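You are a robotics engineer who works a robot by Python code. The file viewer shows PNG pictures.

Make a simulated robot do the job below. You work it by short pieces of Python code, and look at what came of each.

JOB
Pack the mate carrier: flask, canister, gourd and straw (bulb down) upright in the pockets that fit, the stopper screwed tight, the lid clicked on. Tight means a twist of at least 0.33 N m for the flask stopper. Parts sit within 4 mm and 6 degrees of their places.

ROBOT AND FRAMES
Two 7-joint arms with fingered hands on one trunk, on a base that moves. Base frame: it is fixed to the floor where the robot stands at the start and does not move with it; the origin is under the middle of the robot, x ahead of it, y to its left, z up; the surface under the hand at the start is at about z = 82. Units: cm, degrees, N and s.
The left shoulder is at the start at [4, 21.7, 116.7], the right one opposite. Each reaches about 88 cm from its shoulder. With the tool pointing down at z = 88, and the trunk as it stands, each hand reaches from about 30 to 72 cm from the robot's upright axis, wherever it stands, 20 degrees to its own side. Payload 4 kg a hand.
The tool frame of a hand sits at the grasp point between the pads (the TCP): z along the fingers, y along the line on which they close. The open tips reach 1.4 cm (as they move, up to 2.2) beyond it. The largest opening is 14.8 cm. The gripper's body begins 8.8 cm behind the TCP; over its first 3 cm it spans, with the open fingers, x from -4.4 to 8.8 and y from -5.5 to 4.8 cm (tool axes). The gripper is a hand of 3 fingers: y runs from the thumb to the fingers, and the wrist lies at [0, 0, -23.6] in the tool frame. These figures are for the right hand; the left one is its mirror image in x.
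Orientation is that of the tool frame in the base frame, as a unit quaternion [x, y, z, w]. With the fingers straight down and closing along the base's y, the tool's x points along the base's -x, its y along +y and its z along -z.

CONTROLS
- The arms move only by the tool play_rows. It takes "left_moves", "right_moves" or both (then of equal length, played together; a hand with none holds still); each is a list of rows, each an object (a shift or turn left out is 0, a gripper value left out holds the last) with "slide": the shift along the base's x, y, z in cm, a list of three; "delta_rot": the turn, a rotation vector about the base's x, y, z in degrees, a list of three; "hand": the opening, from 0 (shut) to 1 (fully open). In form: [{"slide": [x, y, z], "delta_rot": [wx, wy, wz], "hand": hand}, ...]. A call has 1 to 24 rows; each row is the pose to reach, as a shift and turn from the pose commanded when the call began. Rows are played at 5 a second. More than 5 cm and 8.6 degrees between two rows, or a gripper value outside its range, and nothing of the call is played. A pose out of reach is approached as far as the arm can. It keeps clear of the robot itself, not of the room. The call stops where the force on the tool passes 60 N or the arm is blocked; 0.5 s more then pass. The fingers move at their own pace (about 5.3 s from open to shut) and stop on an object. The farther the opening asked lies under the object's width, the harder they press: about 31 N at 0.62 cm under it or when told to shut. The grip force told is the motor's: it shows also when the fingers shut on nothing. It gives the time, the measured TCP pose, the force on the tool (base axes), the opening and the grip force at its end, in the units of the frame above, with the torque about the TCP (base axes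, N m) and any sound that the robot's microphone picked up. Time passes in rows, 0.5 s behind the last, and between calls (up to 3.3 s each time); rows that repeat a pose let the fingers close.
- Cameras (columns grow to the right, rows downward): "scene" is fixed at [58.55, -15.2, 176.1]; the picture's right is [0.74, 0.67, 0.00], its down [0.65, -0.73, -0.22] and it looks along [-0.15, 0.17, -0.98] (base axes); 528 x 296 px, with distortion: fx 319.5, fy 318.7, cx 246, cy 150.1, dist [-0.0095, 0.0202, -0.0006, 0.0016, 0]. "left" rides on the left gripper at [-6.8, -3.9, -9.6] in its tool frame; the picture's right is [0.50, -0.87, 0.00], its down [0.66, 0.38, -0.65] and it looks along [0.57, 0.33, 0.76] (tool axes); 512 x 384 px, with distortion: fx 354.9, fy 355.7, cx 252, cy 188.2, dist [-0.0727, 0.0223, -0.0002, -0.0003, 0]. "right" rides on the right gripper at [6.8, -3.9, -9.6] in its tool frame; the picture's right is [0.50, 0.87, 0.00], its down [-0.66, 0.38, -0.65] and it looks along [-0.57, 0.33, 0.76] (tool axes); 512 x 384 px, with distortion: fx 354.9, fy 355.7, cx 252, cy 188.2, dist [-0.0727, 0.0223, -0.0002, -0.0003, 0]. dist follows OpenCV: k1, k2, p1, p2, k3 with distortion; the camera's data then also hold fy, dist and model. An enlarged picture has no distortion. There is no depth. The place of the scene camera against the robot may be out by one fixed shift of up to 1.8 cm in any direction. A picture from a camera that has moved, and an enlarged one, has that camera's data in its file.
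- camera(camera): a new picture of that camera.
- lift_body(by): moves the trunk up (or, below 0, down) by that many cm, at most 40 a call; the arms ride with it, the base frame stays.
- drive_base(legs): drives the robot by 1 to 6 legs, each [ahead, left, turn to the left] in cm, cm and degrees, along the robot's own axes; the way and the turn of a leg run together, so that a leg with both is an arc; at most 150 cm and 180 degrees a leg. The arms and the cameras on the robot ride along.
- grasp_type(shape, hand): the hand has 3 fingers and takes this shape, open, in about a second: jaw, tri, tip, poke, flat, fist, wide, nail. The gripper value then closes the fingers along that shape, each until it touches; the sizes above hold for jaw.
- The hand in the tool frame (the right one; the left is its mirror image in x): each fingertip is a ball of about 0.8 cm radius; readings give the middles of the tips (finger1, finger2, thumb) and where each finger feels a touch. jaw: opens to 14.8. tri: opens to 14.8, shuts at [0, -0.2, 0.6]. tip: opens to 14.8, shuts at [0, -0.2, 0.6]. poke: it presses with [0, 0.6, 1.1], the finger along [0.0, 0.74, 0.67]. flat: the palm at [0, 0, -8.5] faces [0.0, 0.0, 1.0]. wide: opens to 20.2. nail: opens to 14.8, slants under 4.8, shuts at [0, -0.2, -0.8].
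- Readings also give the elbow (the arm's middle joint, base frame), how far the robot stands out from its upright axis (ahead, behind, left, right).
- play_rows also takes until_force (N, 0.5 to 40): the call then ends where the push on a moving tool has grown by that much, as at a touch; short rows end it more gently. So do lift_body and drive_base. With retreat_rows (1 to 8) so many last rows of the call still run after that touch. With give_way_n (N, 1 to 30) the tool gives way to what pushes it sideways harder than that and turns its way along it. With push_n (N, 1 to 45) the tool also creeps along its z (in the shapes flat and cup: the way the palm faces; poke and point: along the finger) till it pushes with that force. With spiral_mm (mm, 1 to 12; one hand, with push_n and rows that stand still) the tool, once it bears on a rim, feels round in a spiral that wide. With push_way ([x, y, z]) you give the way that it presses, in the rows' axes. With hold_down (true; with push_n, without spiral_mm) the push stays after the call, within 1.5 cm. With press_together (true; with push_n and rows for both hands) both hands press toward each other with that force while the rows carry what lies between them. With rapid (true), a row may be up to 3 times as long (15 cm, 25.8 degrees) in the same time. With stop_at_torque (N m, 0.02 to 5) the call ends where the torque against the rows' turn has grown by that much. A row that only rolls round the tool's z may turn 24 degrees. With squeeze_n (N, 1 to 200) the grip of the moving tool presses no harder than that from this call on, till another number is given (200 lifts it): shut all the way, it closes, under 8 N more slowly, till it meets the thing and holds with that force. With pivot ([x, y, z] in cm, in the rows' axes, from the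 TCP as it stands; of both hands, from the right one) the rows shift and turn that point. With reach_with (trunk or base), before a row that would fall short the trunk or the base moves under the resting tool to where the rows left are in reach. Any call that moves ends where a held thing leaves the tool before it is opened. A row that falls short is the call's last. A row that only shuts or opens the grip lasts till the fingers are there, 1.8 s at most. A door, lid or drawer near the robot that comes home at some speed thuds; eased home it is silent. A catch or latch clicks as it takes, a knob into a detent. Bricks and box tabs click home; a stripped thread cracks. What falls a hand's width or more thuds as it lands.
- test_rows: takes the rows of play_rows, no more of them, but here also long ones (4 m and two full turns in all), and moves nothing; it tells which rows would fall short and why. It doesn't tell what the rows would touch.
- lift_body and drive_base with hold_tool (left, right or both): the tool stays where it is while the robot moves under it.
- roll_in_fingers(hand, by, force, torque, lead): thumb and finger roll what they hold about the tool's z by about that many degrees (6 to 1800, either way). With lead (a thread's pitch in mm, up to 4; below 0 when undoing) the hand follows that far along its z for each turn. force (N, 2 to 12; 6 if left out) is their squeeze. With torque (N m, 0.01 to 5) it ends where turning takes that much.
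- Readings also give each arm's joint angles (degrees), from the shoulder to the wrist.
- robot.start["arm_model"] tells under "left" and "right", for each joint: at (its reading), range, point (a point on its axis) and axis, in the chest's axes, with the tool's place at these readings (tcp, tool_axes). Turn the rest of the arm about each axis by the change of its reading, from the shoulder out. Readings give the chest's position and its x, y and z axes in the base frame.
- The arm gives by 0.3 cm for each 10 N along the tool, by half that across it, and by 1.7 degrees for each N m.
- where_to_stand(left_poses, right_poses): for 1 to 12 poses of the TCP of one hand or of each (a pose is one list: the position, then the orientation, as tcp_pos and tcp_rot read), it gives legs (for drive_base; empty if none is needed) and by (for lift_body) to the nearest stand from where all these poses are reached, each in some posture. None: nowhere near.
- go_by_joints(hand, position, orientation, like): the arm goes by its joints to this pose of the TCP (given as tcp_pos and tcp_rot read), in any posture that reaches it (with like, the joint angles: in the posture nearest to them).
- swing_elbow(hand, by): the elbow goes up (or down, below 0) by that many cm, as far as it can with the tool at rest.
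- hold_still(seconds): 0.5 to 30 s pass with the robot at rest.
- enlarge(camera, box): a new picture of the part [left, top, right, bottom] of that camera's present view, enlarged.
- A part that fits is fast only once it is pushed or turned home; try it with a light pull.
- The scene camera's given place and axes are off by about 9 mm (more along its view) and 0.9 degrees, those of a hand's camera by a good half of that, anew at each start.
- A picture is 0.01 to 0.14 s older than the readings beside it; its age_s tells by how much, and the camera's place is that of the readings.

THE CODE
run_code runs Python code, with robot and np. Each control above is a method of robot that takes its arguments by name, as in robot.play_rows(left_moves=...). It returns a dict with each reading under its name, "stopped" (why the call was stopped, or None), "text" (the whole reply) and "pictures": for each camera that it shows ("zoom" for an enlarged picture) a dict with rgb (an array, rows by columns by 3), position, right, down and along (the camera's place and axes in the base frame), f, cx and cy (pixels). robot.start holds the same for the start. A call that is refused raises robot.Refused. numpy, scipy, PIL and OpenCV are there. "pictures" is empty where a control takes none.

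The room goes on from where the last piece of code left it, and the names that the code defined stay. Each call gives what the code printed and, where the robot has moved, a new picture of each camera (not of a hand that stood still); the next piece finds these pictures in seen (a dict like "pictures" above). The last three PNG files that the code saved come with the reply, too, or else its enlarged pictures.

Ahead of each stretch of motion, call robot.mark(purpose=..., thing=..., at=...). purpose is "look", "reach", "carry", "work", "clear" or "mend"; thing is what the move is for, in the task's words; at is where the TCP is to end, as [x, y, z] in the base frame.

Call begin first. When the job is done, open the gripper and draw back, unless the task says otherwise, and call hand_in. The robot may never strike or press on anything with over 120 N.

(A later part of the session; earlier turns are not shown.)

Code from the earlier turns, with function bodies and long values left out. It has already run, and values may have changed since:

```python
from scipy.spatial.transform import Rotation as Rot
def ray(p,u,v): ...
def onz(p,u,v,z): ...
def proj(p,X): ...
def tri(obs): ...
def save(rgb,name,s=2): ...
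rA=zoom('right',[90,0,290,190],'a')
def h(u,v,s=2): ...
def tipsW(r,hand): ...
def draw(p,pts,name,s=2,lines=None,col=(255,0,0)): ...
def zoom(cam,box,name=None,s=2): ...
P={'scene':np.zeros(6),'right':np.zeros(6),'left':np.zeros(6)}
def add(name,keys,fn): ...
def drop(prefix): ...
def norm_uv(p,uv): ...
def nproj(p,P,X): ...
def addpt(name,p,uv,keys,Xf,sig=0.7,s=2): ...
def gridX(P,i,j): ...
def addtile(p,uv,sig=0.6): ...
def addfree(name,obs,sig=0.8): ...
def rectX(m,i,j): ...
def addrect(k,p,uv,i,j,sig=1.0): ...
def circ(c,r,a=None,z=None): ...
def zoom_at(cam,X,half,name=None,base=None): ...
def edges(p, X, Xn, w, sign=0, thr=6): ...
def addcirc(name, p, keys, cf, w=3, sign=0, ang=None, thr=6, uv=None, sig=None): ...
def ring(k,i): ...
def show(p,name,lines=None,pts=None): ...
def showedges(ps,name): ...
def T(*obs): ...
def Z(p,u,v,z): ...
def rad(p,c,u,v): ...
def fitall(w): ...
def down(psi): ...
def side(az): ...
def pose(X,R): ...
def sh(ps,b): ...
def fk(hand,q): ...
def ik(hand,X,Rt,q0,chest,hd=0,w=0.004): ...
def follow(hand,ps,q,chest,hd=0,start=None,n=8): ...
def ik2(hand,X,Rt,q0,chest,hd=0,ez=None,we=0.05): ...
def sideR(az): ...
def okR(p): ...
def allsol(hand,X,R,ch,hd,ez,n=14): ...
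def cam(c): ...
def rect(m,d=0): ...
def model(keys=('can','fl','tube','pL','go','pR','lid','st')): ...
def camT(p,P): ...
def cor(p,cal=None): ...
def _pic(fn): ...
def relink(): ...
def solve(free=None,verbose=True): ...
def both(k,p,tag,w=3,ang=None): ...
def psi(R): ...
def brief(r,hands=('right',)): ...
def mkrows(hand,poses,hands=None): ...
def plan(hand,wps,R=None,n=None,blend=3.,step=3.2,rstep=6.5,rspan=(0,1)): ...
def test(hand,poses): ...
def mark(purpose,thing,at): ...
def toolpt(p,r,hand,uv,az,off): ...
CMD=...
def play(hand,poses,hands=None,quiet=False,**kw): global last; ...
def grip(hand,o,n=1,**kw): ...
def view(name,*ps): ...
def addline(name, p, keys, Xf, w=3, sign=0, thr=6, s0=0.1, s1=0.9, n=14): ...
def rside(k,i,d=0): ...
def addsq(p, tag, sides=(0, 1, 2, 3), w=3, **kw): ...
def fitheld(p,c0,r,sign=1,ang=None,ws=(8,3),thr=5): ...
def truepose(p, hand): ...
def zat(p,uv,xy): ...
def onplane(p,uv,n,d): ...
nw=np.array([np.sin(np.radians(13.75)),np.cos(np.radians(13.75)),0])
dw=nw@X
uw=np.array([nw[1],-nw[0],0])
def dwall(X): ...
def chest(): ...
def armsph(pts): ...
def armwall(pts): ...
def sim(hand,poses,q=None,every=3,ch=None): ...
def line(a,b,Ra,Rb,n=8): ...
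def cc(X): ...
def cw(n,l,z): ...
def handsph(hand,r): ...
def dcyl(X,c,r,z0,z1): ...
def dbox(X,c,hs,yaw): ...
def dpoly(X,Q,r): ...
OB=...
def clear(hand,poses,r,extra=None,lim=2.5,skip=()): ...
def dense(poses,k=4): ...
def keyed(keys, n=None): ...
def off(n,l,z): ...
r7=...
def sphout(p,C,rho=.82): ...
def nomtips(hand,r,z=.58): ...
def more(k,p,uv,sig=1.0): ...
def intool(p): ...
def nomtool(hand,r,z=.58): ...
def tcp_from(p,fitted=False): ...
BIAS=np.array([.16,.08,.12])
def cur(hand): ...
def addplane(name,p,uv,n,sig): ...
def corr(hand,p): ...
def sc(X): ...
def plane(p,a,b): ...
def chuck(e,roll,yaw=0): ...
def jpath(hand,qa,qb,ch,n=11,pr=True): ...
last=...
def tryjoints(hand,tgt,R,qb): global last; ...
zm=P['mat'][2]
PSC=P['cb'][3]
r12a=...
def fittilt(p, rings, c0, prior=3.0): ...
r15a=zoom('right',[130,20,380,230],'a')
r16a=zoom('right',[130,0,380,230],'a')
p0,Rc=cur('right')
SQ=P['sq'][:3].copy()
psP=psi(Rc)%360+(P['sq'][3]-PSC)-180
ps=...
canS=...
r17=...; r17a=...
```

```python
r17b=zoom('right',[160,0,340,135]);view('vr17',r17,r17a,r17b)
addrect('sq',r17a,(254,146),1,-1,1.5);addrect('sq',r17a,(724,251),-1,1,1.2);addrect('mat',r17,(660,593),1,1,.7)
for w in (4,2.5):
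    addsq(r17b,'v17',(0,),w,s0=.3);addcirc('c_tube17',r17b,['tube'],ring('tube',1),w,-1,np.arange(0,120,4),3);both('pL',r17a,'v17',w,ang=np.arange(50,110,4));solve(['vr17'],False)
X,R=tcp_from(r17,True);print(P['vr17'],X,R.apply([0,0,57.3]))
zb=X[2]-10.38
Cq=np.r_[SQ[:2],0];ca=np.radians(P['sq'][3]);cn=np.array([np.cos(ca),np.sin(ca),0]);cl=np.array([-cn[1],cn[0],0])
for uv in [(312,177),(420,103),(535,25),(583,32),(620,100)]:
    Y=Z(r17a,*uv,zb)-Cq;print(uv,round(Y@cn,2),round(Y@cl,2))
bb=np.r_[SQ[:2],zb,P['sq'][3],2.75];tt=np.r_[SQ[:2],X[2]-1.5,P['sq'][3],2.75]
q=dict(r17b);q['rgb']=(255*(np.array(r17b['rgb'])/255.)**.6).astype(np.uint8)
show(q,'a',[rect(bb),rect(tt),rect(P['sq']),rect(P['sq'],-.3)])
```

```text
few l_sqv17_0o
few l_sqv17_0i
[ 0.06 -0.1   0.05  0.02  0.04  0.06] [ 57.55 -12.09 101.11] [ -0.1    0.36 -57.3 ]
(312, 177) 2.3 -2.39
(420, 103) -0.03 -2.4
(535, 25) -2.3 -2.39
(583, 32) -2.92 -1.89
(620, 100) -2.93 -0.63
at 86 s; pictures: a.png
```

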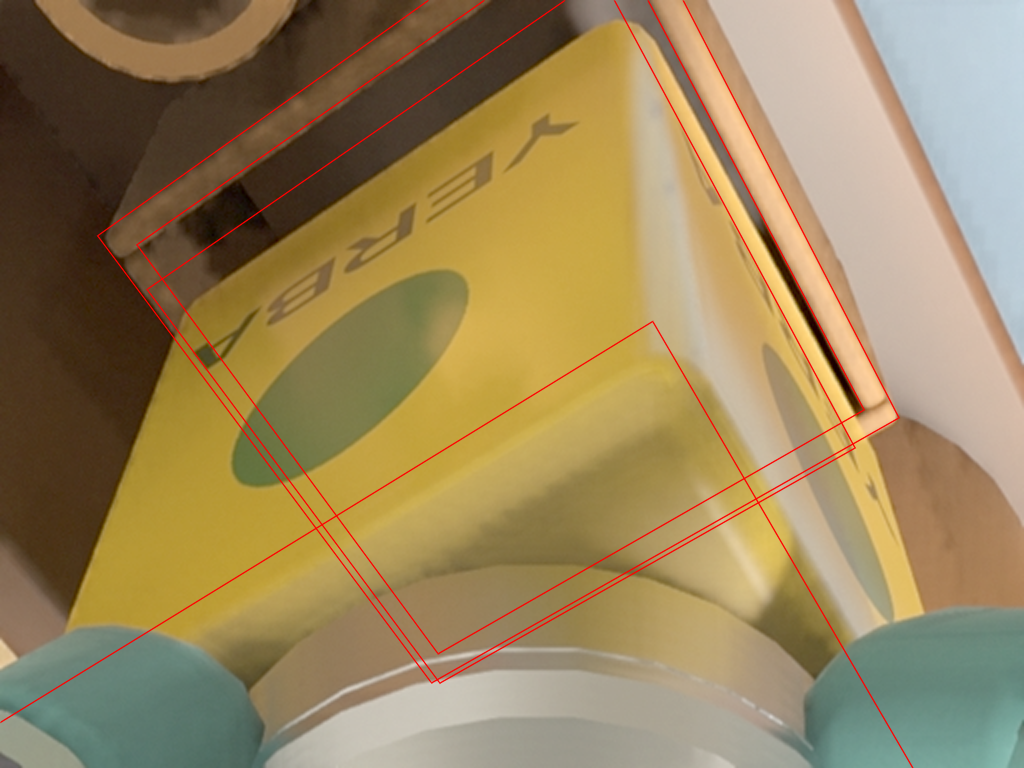

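```python
a_=np.radians(P['cb'][3]);bn=np.array([np.cos(a_),np.sin(a_),0]);bl=np.array([-bn[1],bn[0],0])
for uv in [(300,63),(375,4)]:
    Y=Z(r12a,*uv,zm+.1)-np.r_[P['cb'][:2],0];print('on mat',round(Y@bn,2),round(Y@bl,2))
top=[(307,585),(330,505),(400,450),(510,426),(610,449),(685,510),(714,590),(690,665),(620,718),(510,742),(410,722),(335,668)]
bot=[(370,375),(430,347),(505,336),(580,348),(645,385)]
x,e,sd_=fittilt(r17a,[(top,2.3,0),(bot,2.5,1.68)],X);print(x,e,'n,l',(x[:3]-Cq)@cn,(x[:3]-Cq)@cl,'tcp',(X-Cq)@cn,(X-Cq)@cl)
# the label's disc on the facing side, before (on the mat) and now
def onface(p,uv,n,d): return onplane(p,uv,n,d)
for p,uvs in ((r12a,[(465,33),(330,132)]),):
    for uv in uvs: Y=onface(p,uv,bl,bl@np.r_[P['cb'][:2],0]+2.75);print('disc',(Y-np.r_[P['cb'][:2],0])@bn,Y[2]-zm)
# vertical silhouette edge and far top corner
for uv in [(300,190),(236,368)]:
    Y=onplane(r17a,uv,cn,cn@Cq+2.55);print('edge',(Y-Cq)@cl,Y[2])
for uv in [(703,250),(737,362)]:
    Y=onplane(r17a,uv,cl,cl@Cq+2.7);print('edge2',(Y-Cq)@cn,Y[2])
```

```text
on mat -2.63 2.7
on mat -0.92 2.79
[ 57.63 -11.87 101.28   0.73  -1.46] 1.9590663504897339 n,l 0.024952256782700168 0.3125821382803733 tcp -0.000993069099791876 0.08121071526584002
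disc 1.0790707416132674 5.419900331578006
disc -1.1685277221079549 5.849270993365437
edge -2.3734794246464936 90.94223677420563
edge -2.4137352156132303 97.50041740117682
edge2 -2.951012172563178 90.29678319127136
edge2 -2.8965509794190014 94.6476948032186
at 86 s; pictures: none, as the robot has not moved
```

```python
p0,Rc=cur('right');d=.12*cn-.31*cl
mark('carry','canister',np.r_[SQ[:2],95]-BIAS)
zs=[.1,.4,.8,1.2,1.6,2.1,2.6,3.1,3.6,4.1,4.6,5.1,5.5,5.8,6.05,6.3,6.5,6.7]
play('right',[(p0+d+[0,0,-z],Rc) for z in zs],until_force=3.5)
r18=cam('right');r18a=zoom('right',[130,0,380,230],'b');show(r18,'a',model(('tube','pL')));print(tcp_from(r18)[0])
```

```text
t 90.2 stopped: stopped in row 18 (right hand): the force on the tool changed by as much as was asked; the commanded pose now lies on the row's line, as far along as the tool got
right pos [57.49, -12.45, 94.77] psi 14.1 z [-0.0, 0.004, -1.0] F [0.2, 0.3, -0.4] T [-0.03, 0.02, 0.0] open 4.56 grip 24.9
   tips [[2.47, 1.53, 0.5], [-2.49, 1.47, 0.59], [0.01, -2.8, 0.54]] q [96.7, 60.2, -96.0, 97.5, -121.4, 108.4, 70.1] elbow [31.31, -23.33, 118.69]
   right_touch : [[2.17, 1.29, 0.39], [-2.07, 1.38, 0.35], [-0.02, -2.25, 0.39]]
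   right joints allow a turn about the tool's z of : [130.0, -240.0]
   stopped in row 18 (right hand) : the force on the tool changed by as much as was asked; the commanded pose now lies on the row's line, as far along as the tool got
   chest [14.75, 31.49, 116.55]
   meas-target [0.17 0.16 0.53] meas-cmd [0. 0. 0.]
[ 57.65 -12.28  95.05]
at 90 s; pictures: scene, right, b.png, a.png
```

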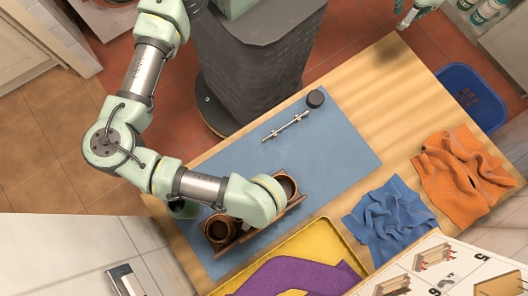

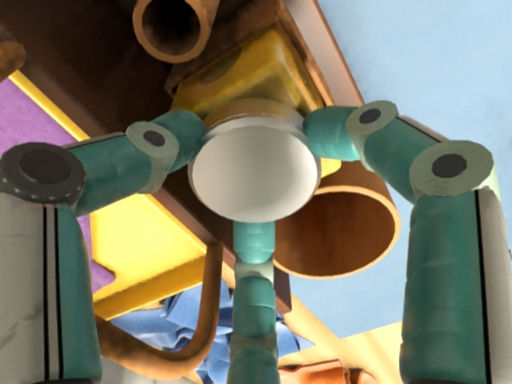

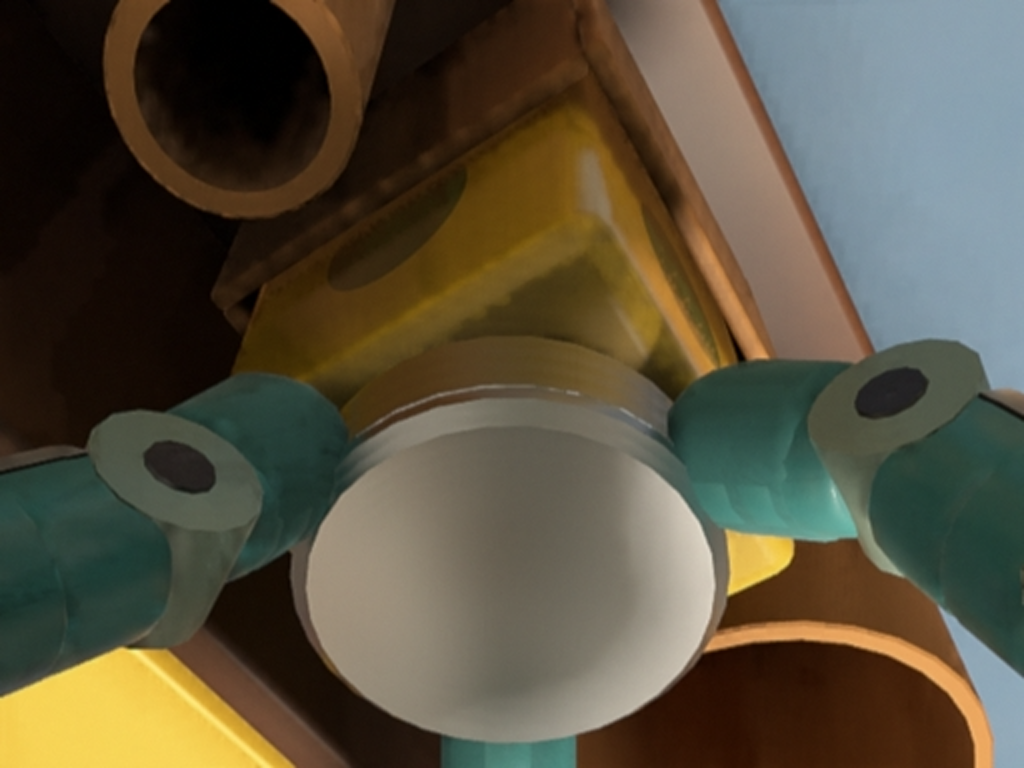

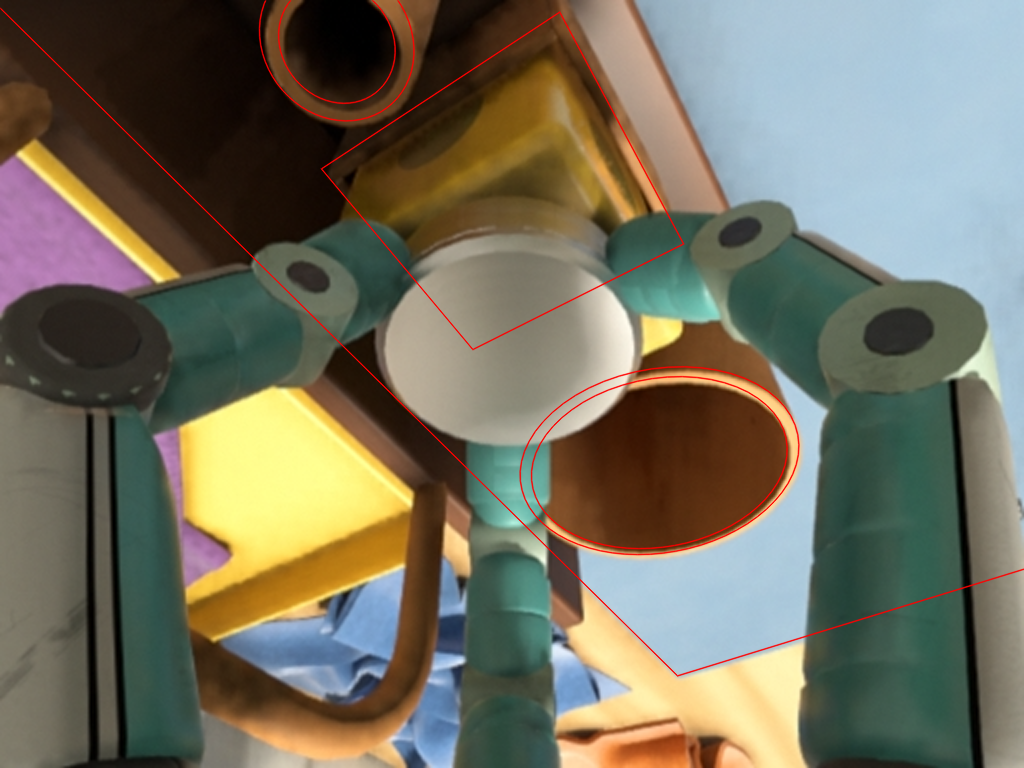

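```python
OB['can']=lambda X:np.minimum(dbox(X,np.r_[SQ[:2],89],[2.75,2.75,4.6],P['sq'][3]),dcyl(X,SQ,2.5,83,95.3))
OB['switch']=lambda X:dbox(X,uw*59+nw*(dw+1.25)+[0,0,117.5],[5,1.3,5.5],-13.75)
def armwall(pts):
    S=armsph(pts);return float((np.minimum(dwall(S[:,:3]),OB['switch'](S[:,:3]))-S[:,3]).min())
FL=P['fl'][:3].copy();p0,Rc=cur('right')
ps=plan('right',[p0+[0,0,2.2]-.15*cn,p0+[0,0,7]-2.5*cn,[49,-17.5,107.5],np.r_[FL[:2],107.5],np.r_[FL[:2],105]],down(-10),blend=2.5,rspan=(.3,.9),step=2.4)
ops=[5.8]*3+[8]*(len(ps)-3);print(len(ps),[p[0].round(1) for p in ps[:4]])
print(clear('right',dense([cur('right')]+ps[:3]),3.7),clear('right',dense(ps[2:5]),4.2),clear('right',dense(ps[4:]+[(np.r_[FL[:2],99.3],down(-10))]),4.8,lim=6))
q=sim('right',ps+[(np.r_[FL[:2],99.3],down(-10))],every=3)
show(r7,'a',[circ(FL,3.3,z=100.3),circ(FL,2.1,z=102),circ(FL,2.1)]);show(rA,'b',[circ(FL,3.3,z=100.3),circ(FL,2.1,z=102),circ(FL,2.1),circ(FL,3.3,z=zm)])
```

```text
14 [array([ 57.6, -12.4,  95.7]), array([ 57.3, -12.3,  97.3]), array([ 56.4, -12. ,  99.4]), array([ 55.3, -12.1, 101.4])]
{'handle': (0.36, 3), 'back': (1.97, 0), 'tube': (1.45, 0), 'pL': (1.71, 0), 'can': (0.11, 0)} {'handle': (2.26, 0)} {'handle': (4.91, 0), 'flask': (0.68, 39), 'switch': (4.77, 29), 'wall': (4.5, 31), 'gourd': (5.91, 39)}
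2 [ 56.4 -12.   99.4] [ 102.   60.  -96.   98. -121.  115.   68.] err 0.00 elbow [ 31. -23. 121.] wall 6.1
5 [ 52.6 -14.2 104.3] [ 111.   66.  -98.  102. -122.  123.   66.] err 0.00 elbow [ 27. -25. 123.] wall 6.9
8 [ 48.4 -18.4 107.4] [ 119.   72. -101.  102. -127.  133.   63.] err 0.00 elbow [ 23. -26. 123.] wall 5.8
11 [ 44.6 -24.  107.2] [ 124.   79. -104.   99. -134.  139.   59.] err 0.00 elbow [ 18. -27. 121.] wall 4.0
14 [ 44.2 -24.6  99.3] [ 114.   84. -105.  103. -127.  121.   70.] err 0.00 elbow [ 17. -27. 119.] wall 3.7
min wall 3.7
at 90 s; pictures: a.png, b.png
```

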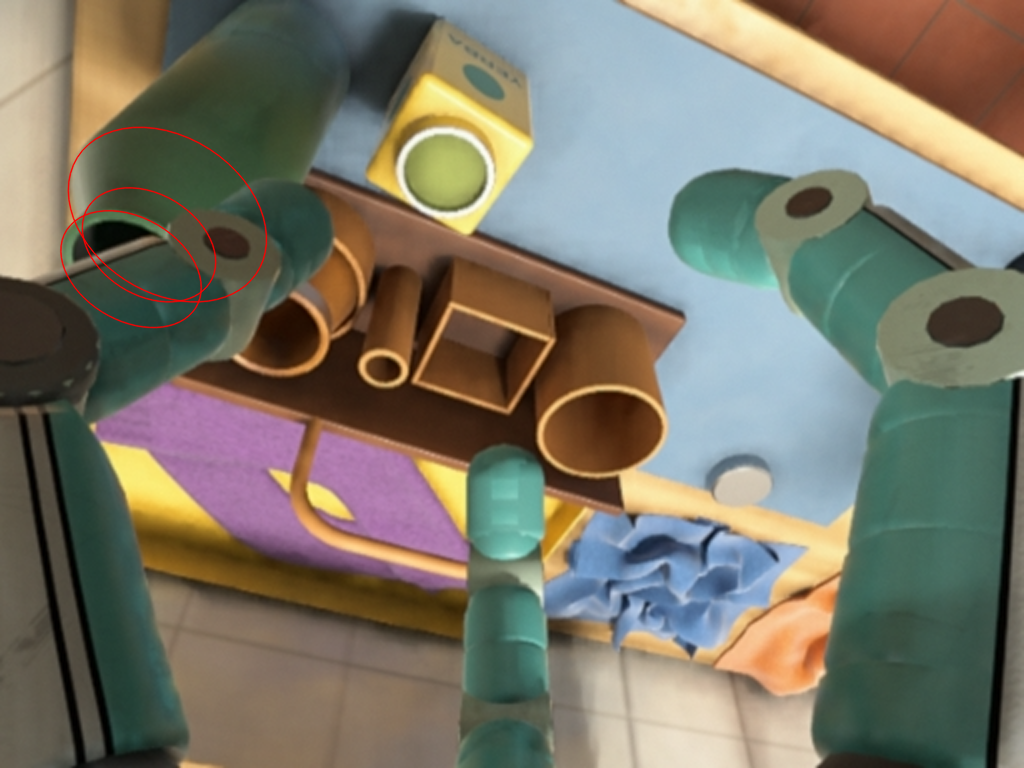

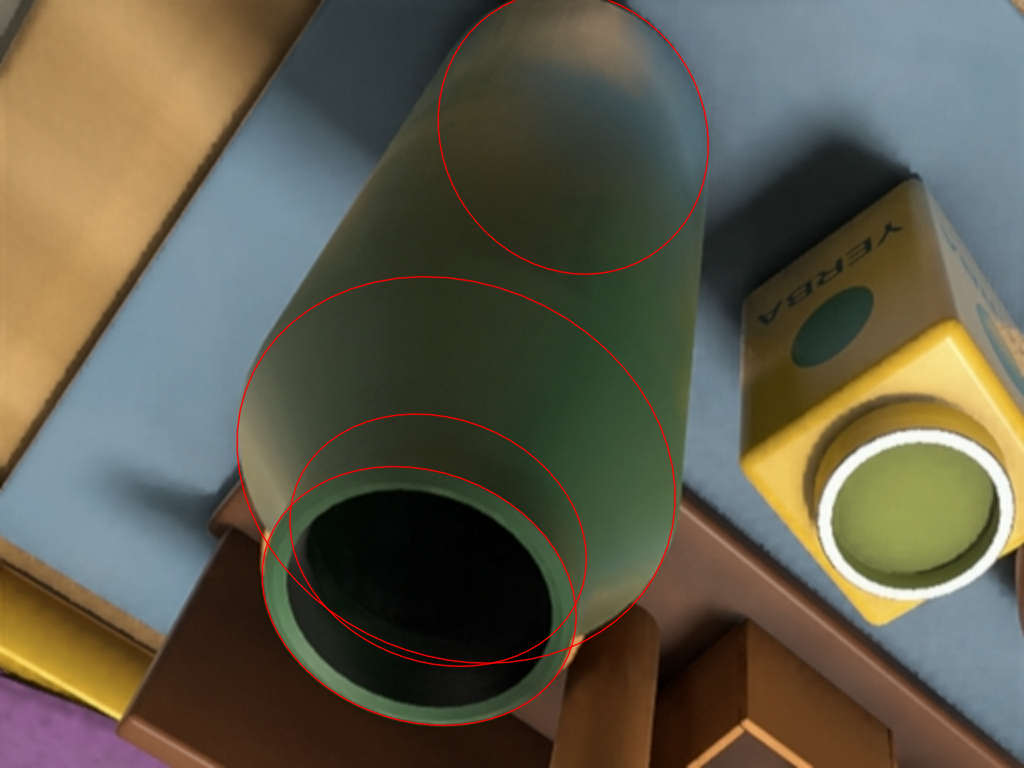

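```python
mark('clear','canister',p0-BIAS);grip('right',5.6,1,quiet=True)
mark('reach','flask',np.r_[FL[:2],99.3]-BIAS)
play('right',ps,[5.6]*3+[7.8]*(len(ps)-3));CMD['right']=cur('right')[0]
r19=cam('right');show(r19,'a',model(('tube','pL','pR','fl'))+[circ(SQ,2.3,z=95.25)])
c,hd=chest();print('wall',armwall(Rot.from_euler('z',hd,degrees=True).apply(fk('right',last['right_joint angles'])[2])+c))
s19=zoom_at('scene',np.r_[SQ[:2],93],6);show(s19,'b',[circ(SQ,2.3,z=95.25),rect(P['sq'],-.3),circ(P['pL'],3.52)])
```

```text
t 95.6 stopped: None
right pos [44.04, -24.85, 104.76] psi -9.9 z [-0.008, -0.001, -1.0] F [-0.6, 0.5, -0.1] T [-0.05, -0.01, 0.03] open 7.73 grip 0.0
   tips [[4.11, 2.44, 0.57], [-4.11, 2.22, 0.62], [-0.06, -4.71, 0.52]] q [120.1, 82.1, -101.9, 100.8, -133.9, 136.5, 59.8] elbow [17.33, -26.54, 120.23]
   right joints allow a turn about the tool's z of : [110.0, -240.0]
   chest [14.83, 31.29, 116.69]
   meas-target [ 0.02 -0.2  -0.12] meas-cmd [-0.05 -0.13  0.  ]
wall 3.4904801343087932
at 96 s; pictures: scene, right, a.png, b.png
```

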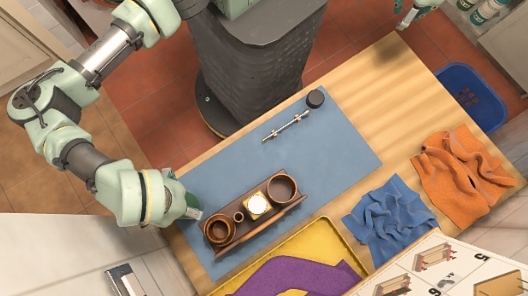

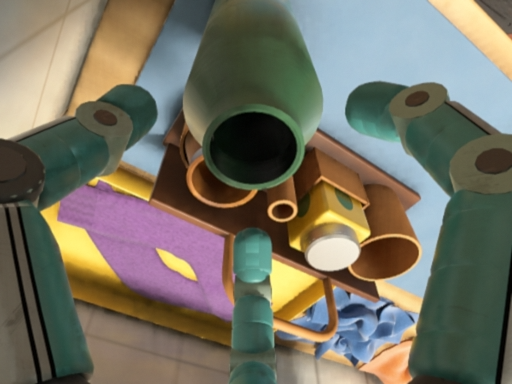

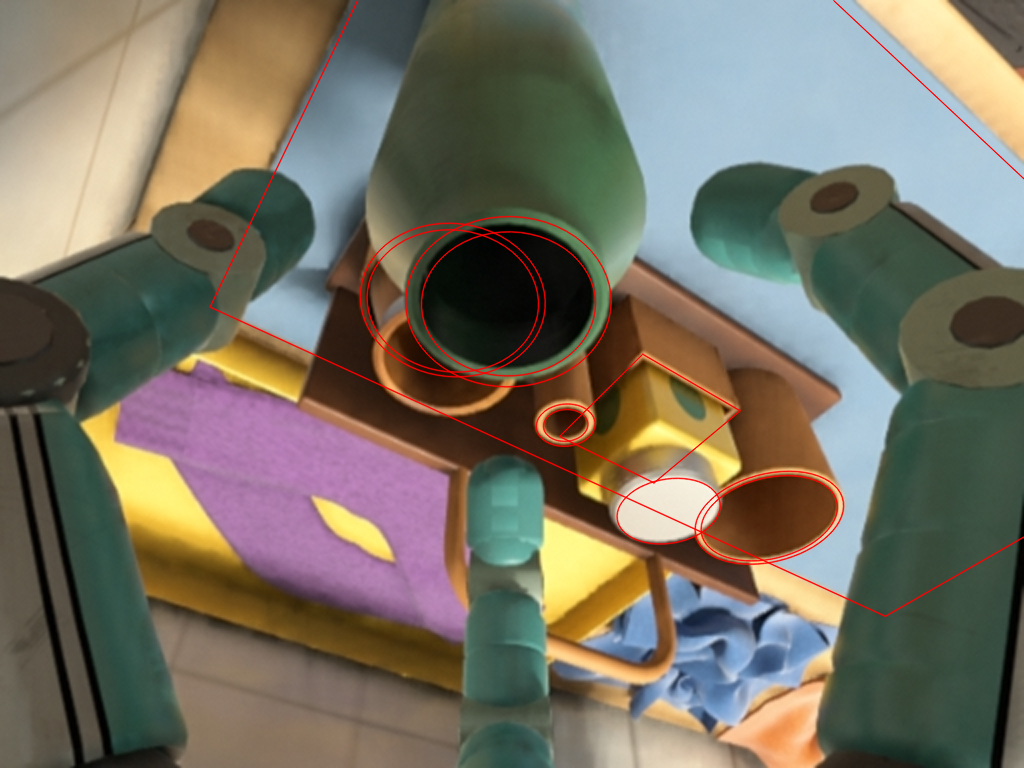

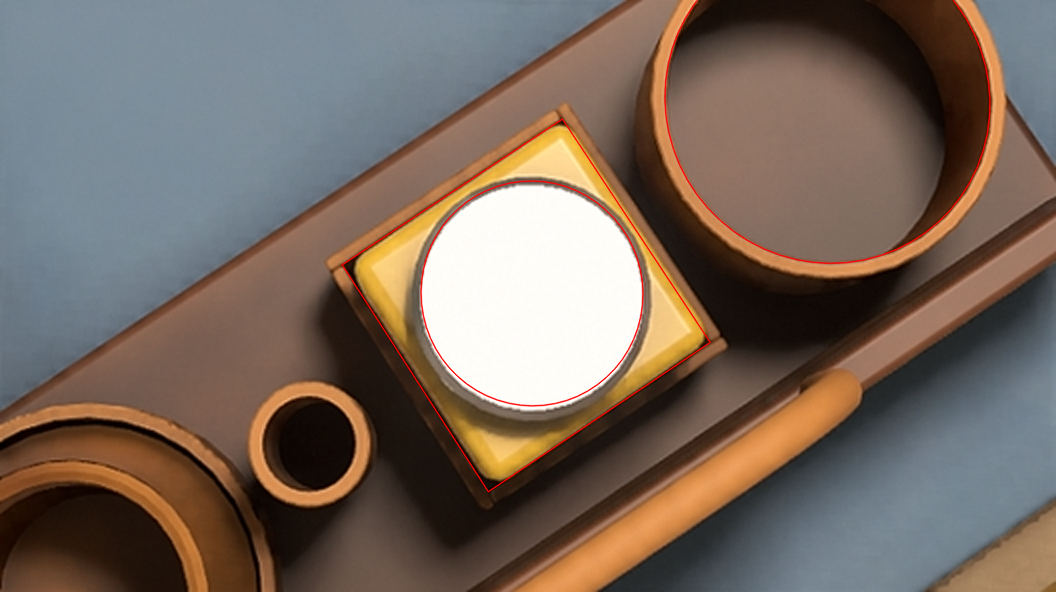

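```python
r19a=zoom('right',[170,70,340,200]);r19b=zoom('right',[255,160,435,295]);view('vr19',r19,r19a,r19b)
for w in (7,3):
    addcirc('c_fl19',r19a,['fl'],ring('fl',0),w,1,np.arange(0,360,6),3);both('tube',r19b,'v19',min(w,3));both('pL',r19b,'v19',min(w,3),ang=np.arange(-60,200,5));solve(['vr19'],False)
addrect('mat',r19,(211,306),1,-1,1.)
solve(verbose=False);FL=P['fl'][:3].copy();print(P['right'],P['vr19'],P['fl'],P['pL'],P['tube'])
X,R=tcp_from(r19,True);print(X,R.apply([0,0,57.3]))
p0,Rc=cur('right');tg=p0+(np.r_[FL[:2],99.3]-X)-.08*np.array([np.cos(np.radians(20)),np.sin(np.radians(20)),0])
mark('reach','flask',tg-BIAS)
play('right',plan('right',[tg+[0,0,3.5],tg],down(-10),n=5,blend=1))
ra=zoom('right',[120,130,400,340]);X=tcp_from(ra)[0];print(X,'rim in tool',fitheld(intool(ra),[0,0,X[2]-FL[2]],1.78,1,ws=(14,4),thr=3));save(ra['rgb'],'a')
```

```text
[ 0.14  0.24 -0.86  0.13 -0.43  0.46] [-0.02 -0.14  0.2  -0.46  0.01 -0.21] [ 44.17 -24.58 103.48   1.78   2.09] [59.47 -4.65 92.37  3.52  3.83] [ 56.11 -17.59  92.86   0.98   1.3 ]
[ 44.13 -24.73 104.76] [  0.06   0.02 -57.3 ]
t 97.1 stopped: None
right pos [44.0, -24.67, 99.29] psi -10.1 z [0.002, -0.0, -1.0] F [0.6, -0.1, -0.5] T [0.0, 0.0, 0.02] open 7.73 grip 0.0
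   tips [[4.11, 2.44, 0.57], [-4.11, 2.22, 0.62], [-0.06, -4.71, 0.52]] q [111.4, 84.9, -101.4, 104.3, -128.2, 122.4, 69.1] elbow [15.76, -27.0, 118.64]
   right joints allow a turn about the tool's z of : [100.0, -240.0]
   chest [14.83, 31.29, 116.69]
   meas-target [-0.    0.06 -0.01] meas-cmd [-0.    0.06 -0.01]
[ 44.01 -24.56  99.49] rim in tool [ 0.27 -0.2  -4.43]
at 97 s; pictures: scene, right, a.png
```

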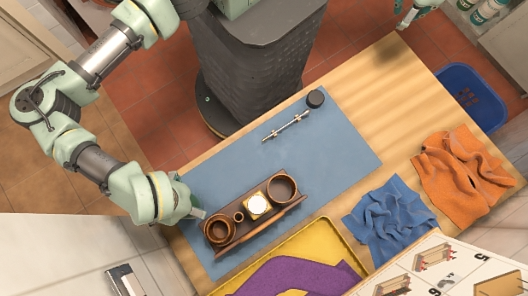

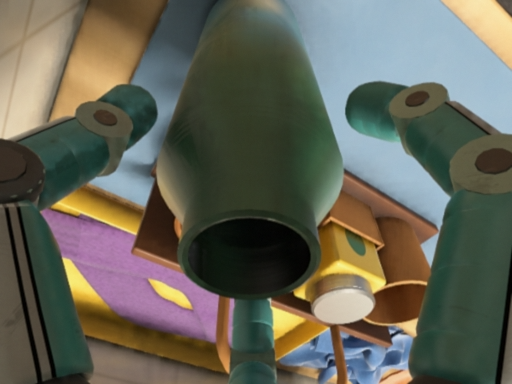

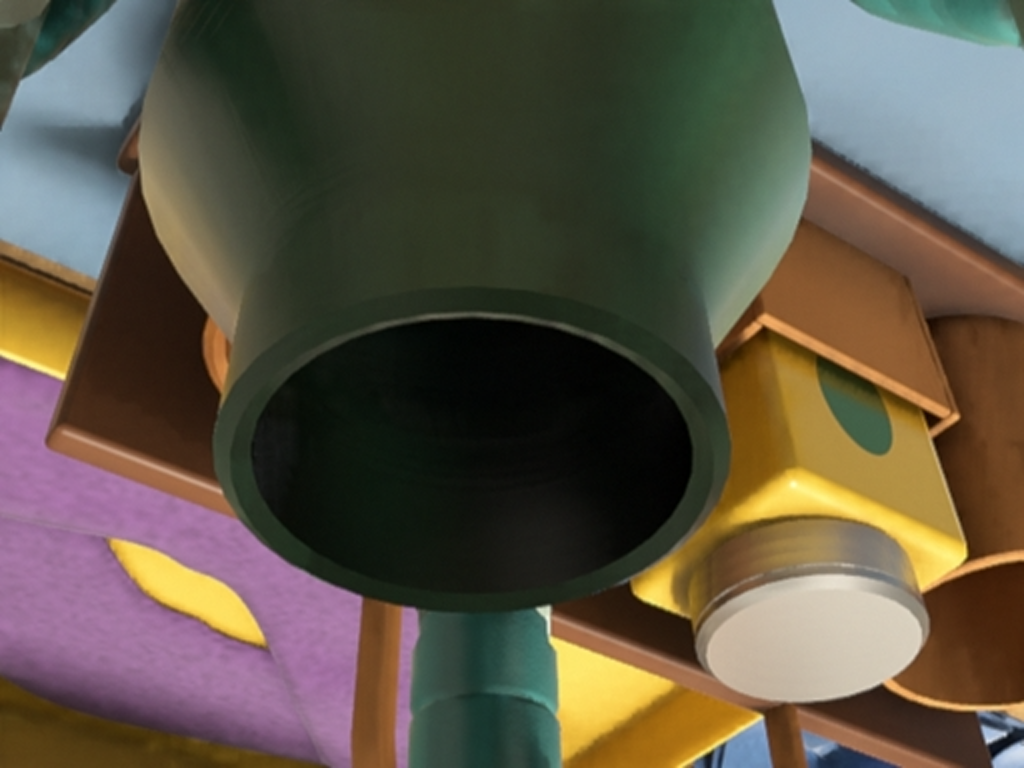

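```python
inn=[(251,452),(470,318),(693,452),(470,595),(325,356),(620,354),(320,550),(620,556)]
out=[(214,455),(730,452),(470,613),(300,570),(640,570),(470,286)]
x,e,sd_=fittilt(ra,[(inn,1.78,0)],FL,.3);print(x,e,x[:3]-X)
x,e,sd_=fittilt(ra,[(out,2.1,.1)],FL,.3);print(x,e,x[:3]-X)
show(ra,'a',[circ(FL,1.78),circ(FL,2.1,z=FL[2]-.1),circ(FL,3.3,z=100.2),circ(FL,2.1,z=102),rect(P['sq']),circ(P['pL'],3.83)]);showedges([r19a,r19b,r19],'b')
```

```text
[ 44.16 -24.53 103.41  -0.08   0.04] 1.3096878910020426 [0.15 0.03 3.92]
[ 44.2  -24.54 103.48  -0.27   0.16] 0.932846300770007 [0.19 0.03 3.99]
at 97 s; pictures: a.png, b.png
```

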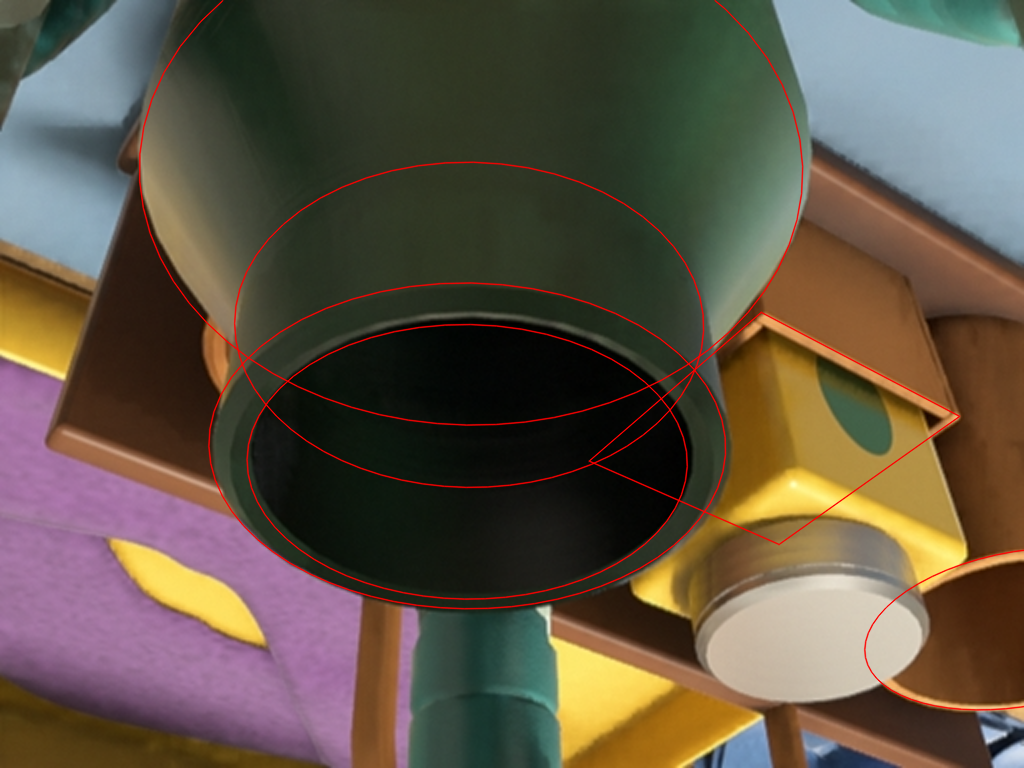

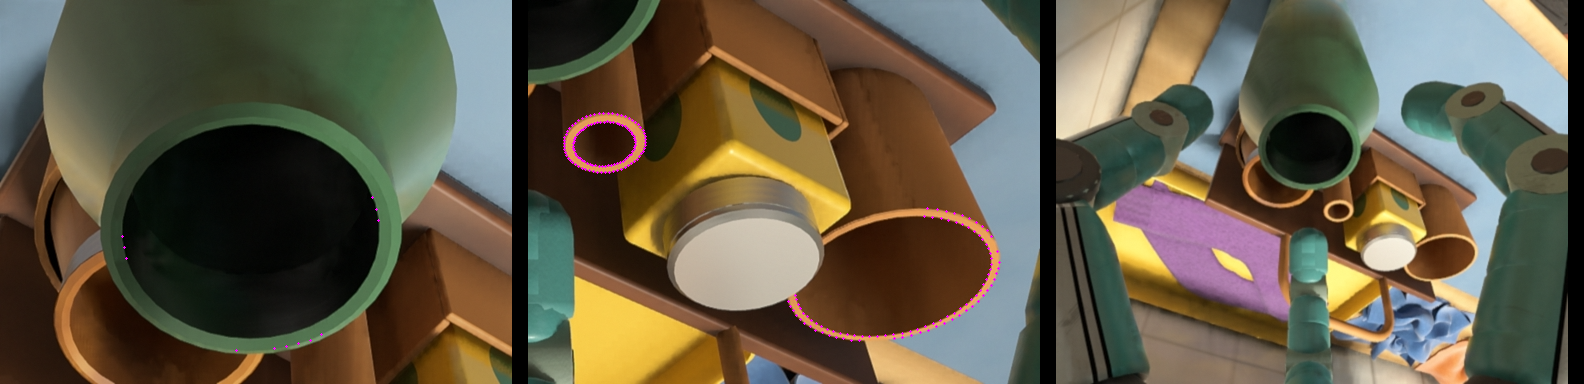

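```python
drop('c_fl19');solve(verbose=False);PL=P['pL'][:3].copy();FL=P['fl'][:3].copy()
mark('reach','flask',cur('right')[0]-BIAS);grip('right',0,1,squeeze_n=26)
r20=cam('right');r20a=zoom('right',[120,130,400,340]);r20b=zoom('right',[130,0,380,187])
show(r20a,'a',[circ(FL,1.78),circ(FL,2.1,z=FL[2]-.1),circ(FL,3.3,z=100.2)]);show(r20b,'b',[circ(FL,3.3,z=z) for z in (zm,88,93,97,100.2)])
```

```text
t 98.9 stopped: None
right pos [43.97, -24.66, 99.24] psi -10.1 z [0.002, 0.002, -1.0] F [0.2, -0.2, 0.3] T [0.04, -0.01, -0.02] open 6.05 grip 26.1
   tips [[3.25, 1.94, 0.47], [-3.41, 2.0, 0.65], [0.04, -3.75, 0.56]] q [111.4, 84.9, -101.4, 104.4, -128.1, 122.4, 69.2] elbow [16.08, -26.93, 118.45]
   left_mean force : [-0.07, -0.01, 0.06]
   right_mean force : [0.07, -0.03, 0.04]
   right_touch : [[2.89, 1.83, 0.51], [-2.96, 1.68, 0.52], [0.03, -3.2, 0.43]]
   right joints allow a turn about the tool's z of : [100.0, -240.0]
   chest [14.83, 31.26, 116.69]
   meas-target [-0.03  0.01 -0.05] meas-cmd [-0.03  0.07 -0.06]
at 99 s; pictures: scene, right, a.png, b.png
```

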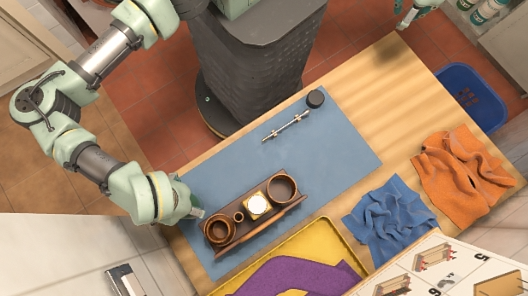

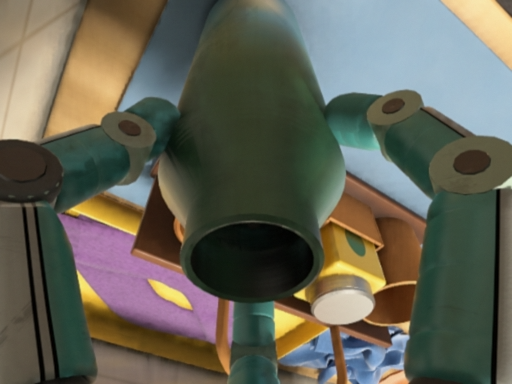

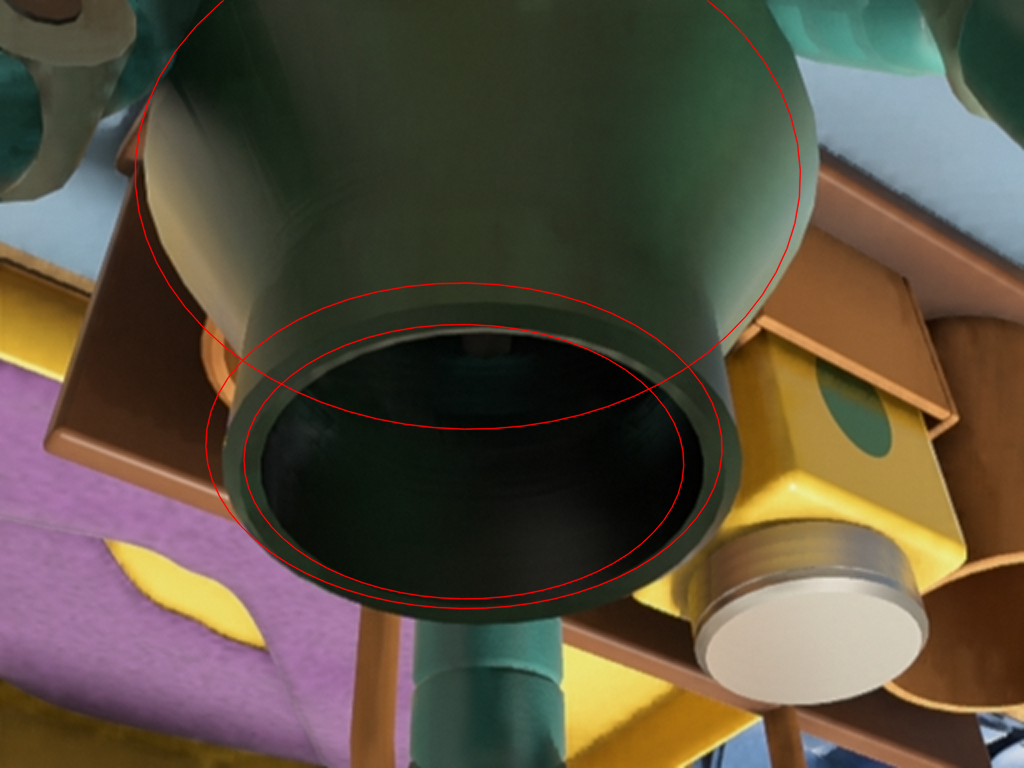

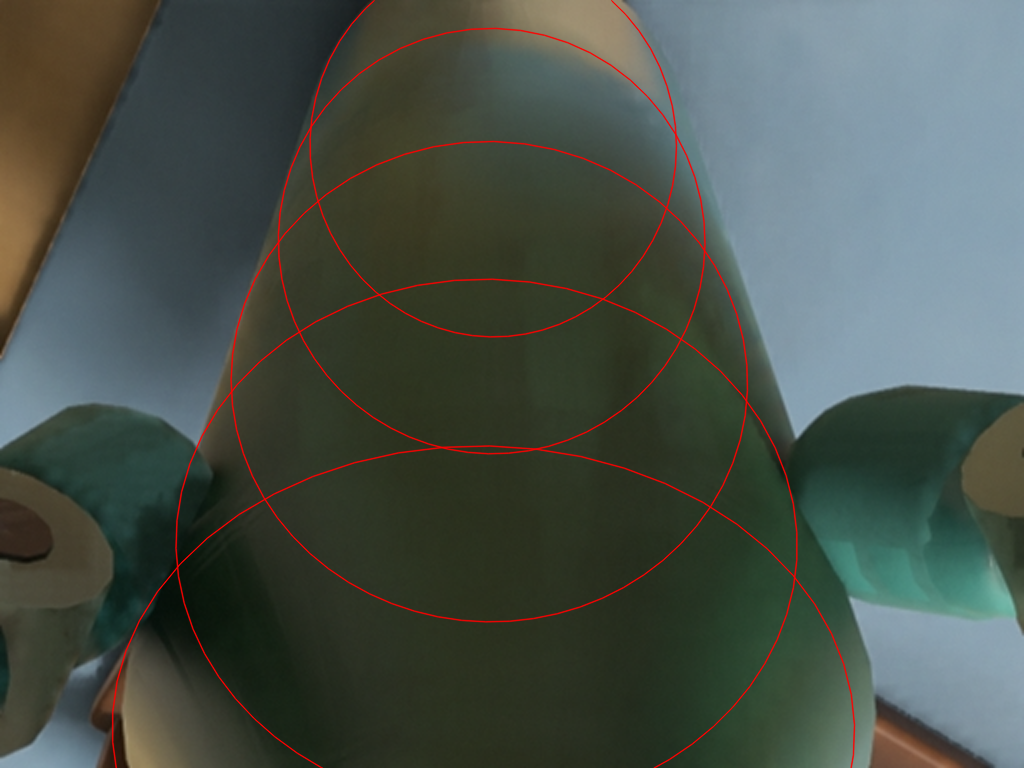

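```python
del OB['flask'];p0,Rc=cur('right');zF0=(tcp_from(r20)[0][2]+p0[2])/2
ps=plan('right',[p0+[0,0,5],[47,-10,109.5],[53,-3.5,110.8],np.r_[PL[:2],110.8],np.r_[PL[:2],109.6]],down(-10),blend=3,n=20)
flS=np.array([[2.3*np.cos(a),2.3*np.sin(a),z,1.] for a in np.arange(0,6.28,.5) for z in (3,6,9,12,14,15.4)])
print(clear('right',dense(ps),3.8,flS,lim=4));sim('right',ps,every=4)
if test('right',ps):
    mark('carry','flask',np.r_[PL[:2],100.6]-BIAS);play('right',ps)
    r21=cam('right');r21a=zoom('right',[120,130,400,340],'c');r21b=zoom('right',[130,0,380,187]);show(r21,'a',model(('tube','pL','pR','st')))
    X,R=tcp_from(r21);show(r21b,'b',[circ(PL,3.3,z=z+X[2]-zF0) for z in (zm,88,93,97,100.2)]+[circ(PL,3.52),circ(PL,3.83)]);print(X)
```

```text
{'base': (1.74, 0), 'pR': (2.72, 9), 'gourd': (3.45, 13), 'table': (0.91, 0), 'can': (1.83, 75), 'pL': (0.86, 75), 'handle': (2.46, 75), 'back': (1.51, 75)}
3 [ 44.5 -22.9 104.8] [ 117.   81. -100.  104. -131.  134.   65.] err 0.00 elbow [ 18. -27. 120.] wall 4.5
7 [ 45.9 -15.7 107.5] [ 118.   75.  -97.  111. -126.  135.   79.] err 0.00 elbow [ 21. -26. 122.] wall 7.0
11 [ 48.3  -8.7 109.8] [ 118.   65.  -94.  113. -119.  133.   93.] err 0.00 elbow [ 27. -24. 125.] wall 7.5
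15 [ 54.2  -4.  110.8] [ 116.   53.  -94.  104. -117.  129.   99.] err 0.00 elbow [ 33. -21. 127.] wall 7.6
19 [ 59.5  -4.7 109.6] [ 113.   48.  -96.   93. -118.  125.   93.] err 0.00 elbow [ 36. -19. 127.] wall 9.3
min wall 3.6
every row is in reach
right fingertips at the last pose, as now bent (base frame): [[56.4, -2.3, 109.0], [63.0, -3.3, 109.0], [58.6, -8.4, 109.1]]
t 103.8 stopped: None
right pos [59.26, -4.71, 109.62] psi -10.1 z [0.002, -0.0, -1.0] F [0.0, 0.1, -3.4] T [-0.04, 0.0, 0.02] open 6.05 grip 25.8
   tips [[3.25, 1.94, 0.47], [-3.41, 2.0, 0.65], [0.04, -3.75, 0.56]] q [111.2, 48.7, -91.3, 94.0, -121.8, 129.6, 92.1] elbow [35.93, -19.44, 126.09]
   right_touch : [[2.79, 1.85, 0.45], [-3.03, 1.71, 0.57], [-0.1, -3.21, 0.49]]
   right joints allow a turn about the tool's z of : [100.0, -270.0]
   chest [14.78, 31.52, 116.72]
   meas-target [-0.05  0.02  0.14] meas-cmd [-0.08  0.09  0.08]
[ 59.4   -4.46 109.81]
at 104 s; pictures: scene, right, c.png, a.png, b.png
```

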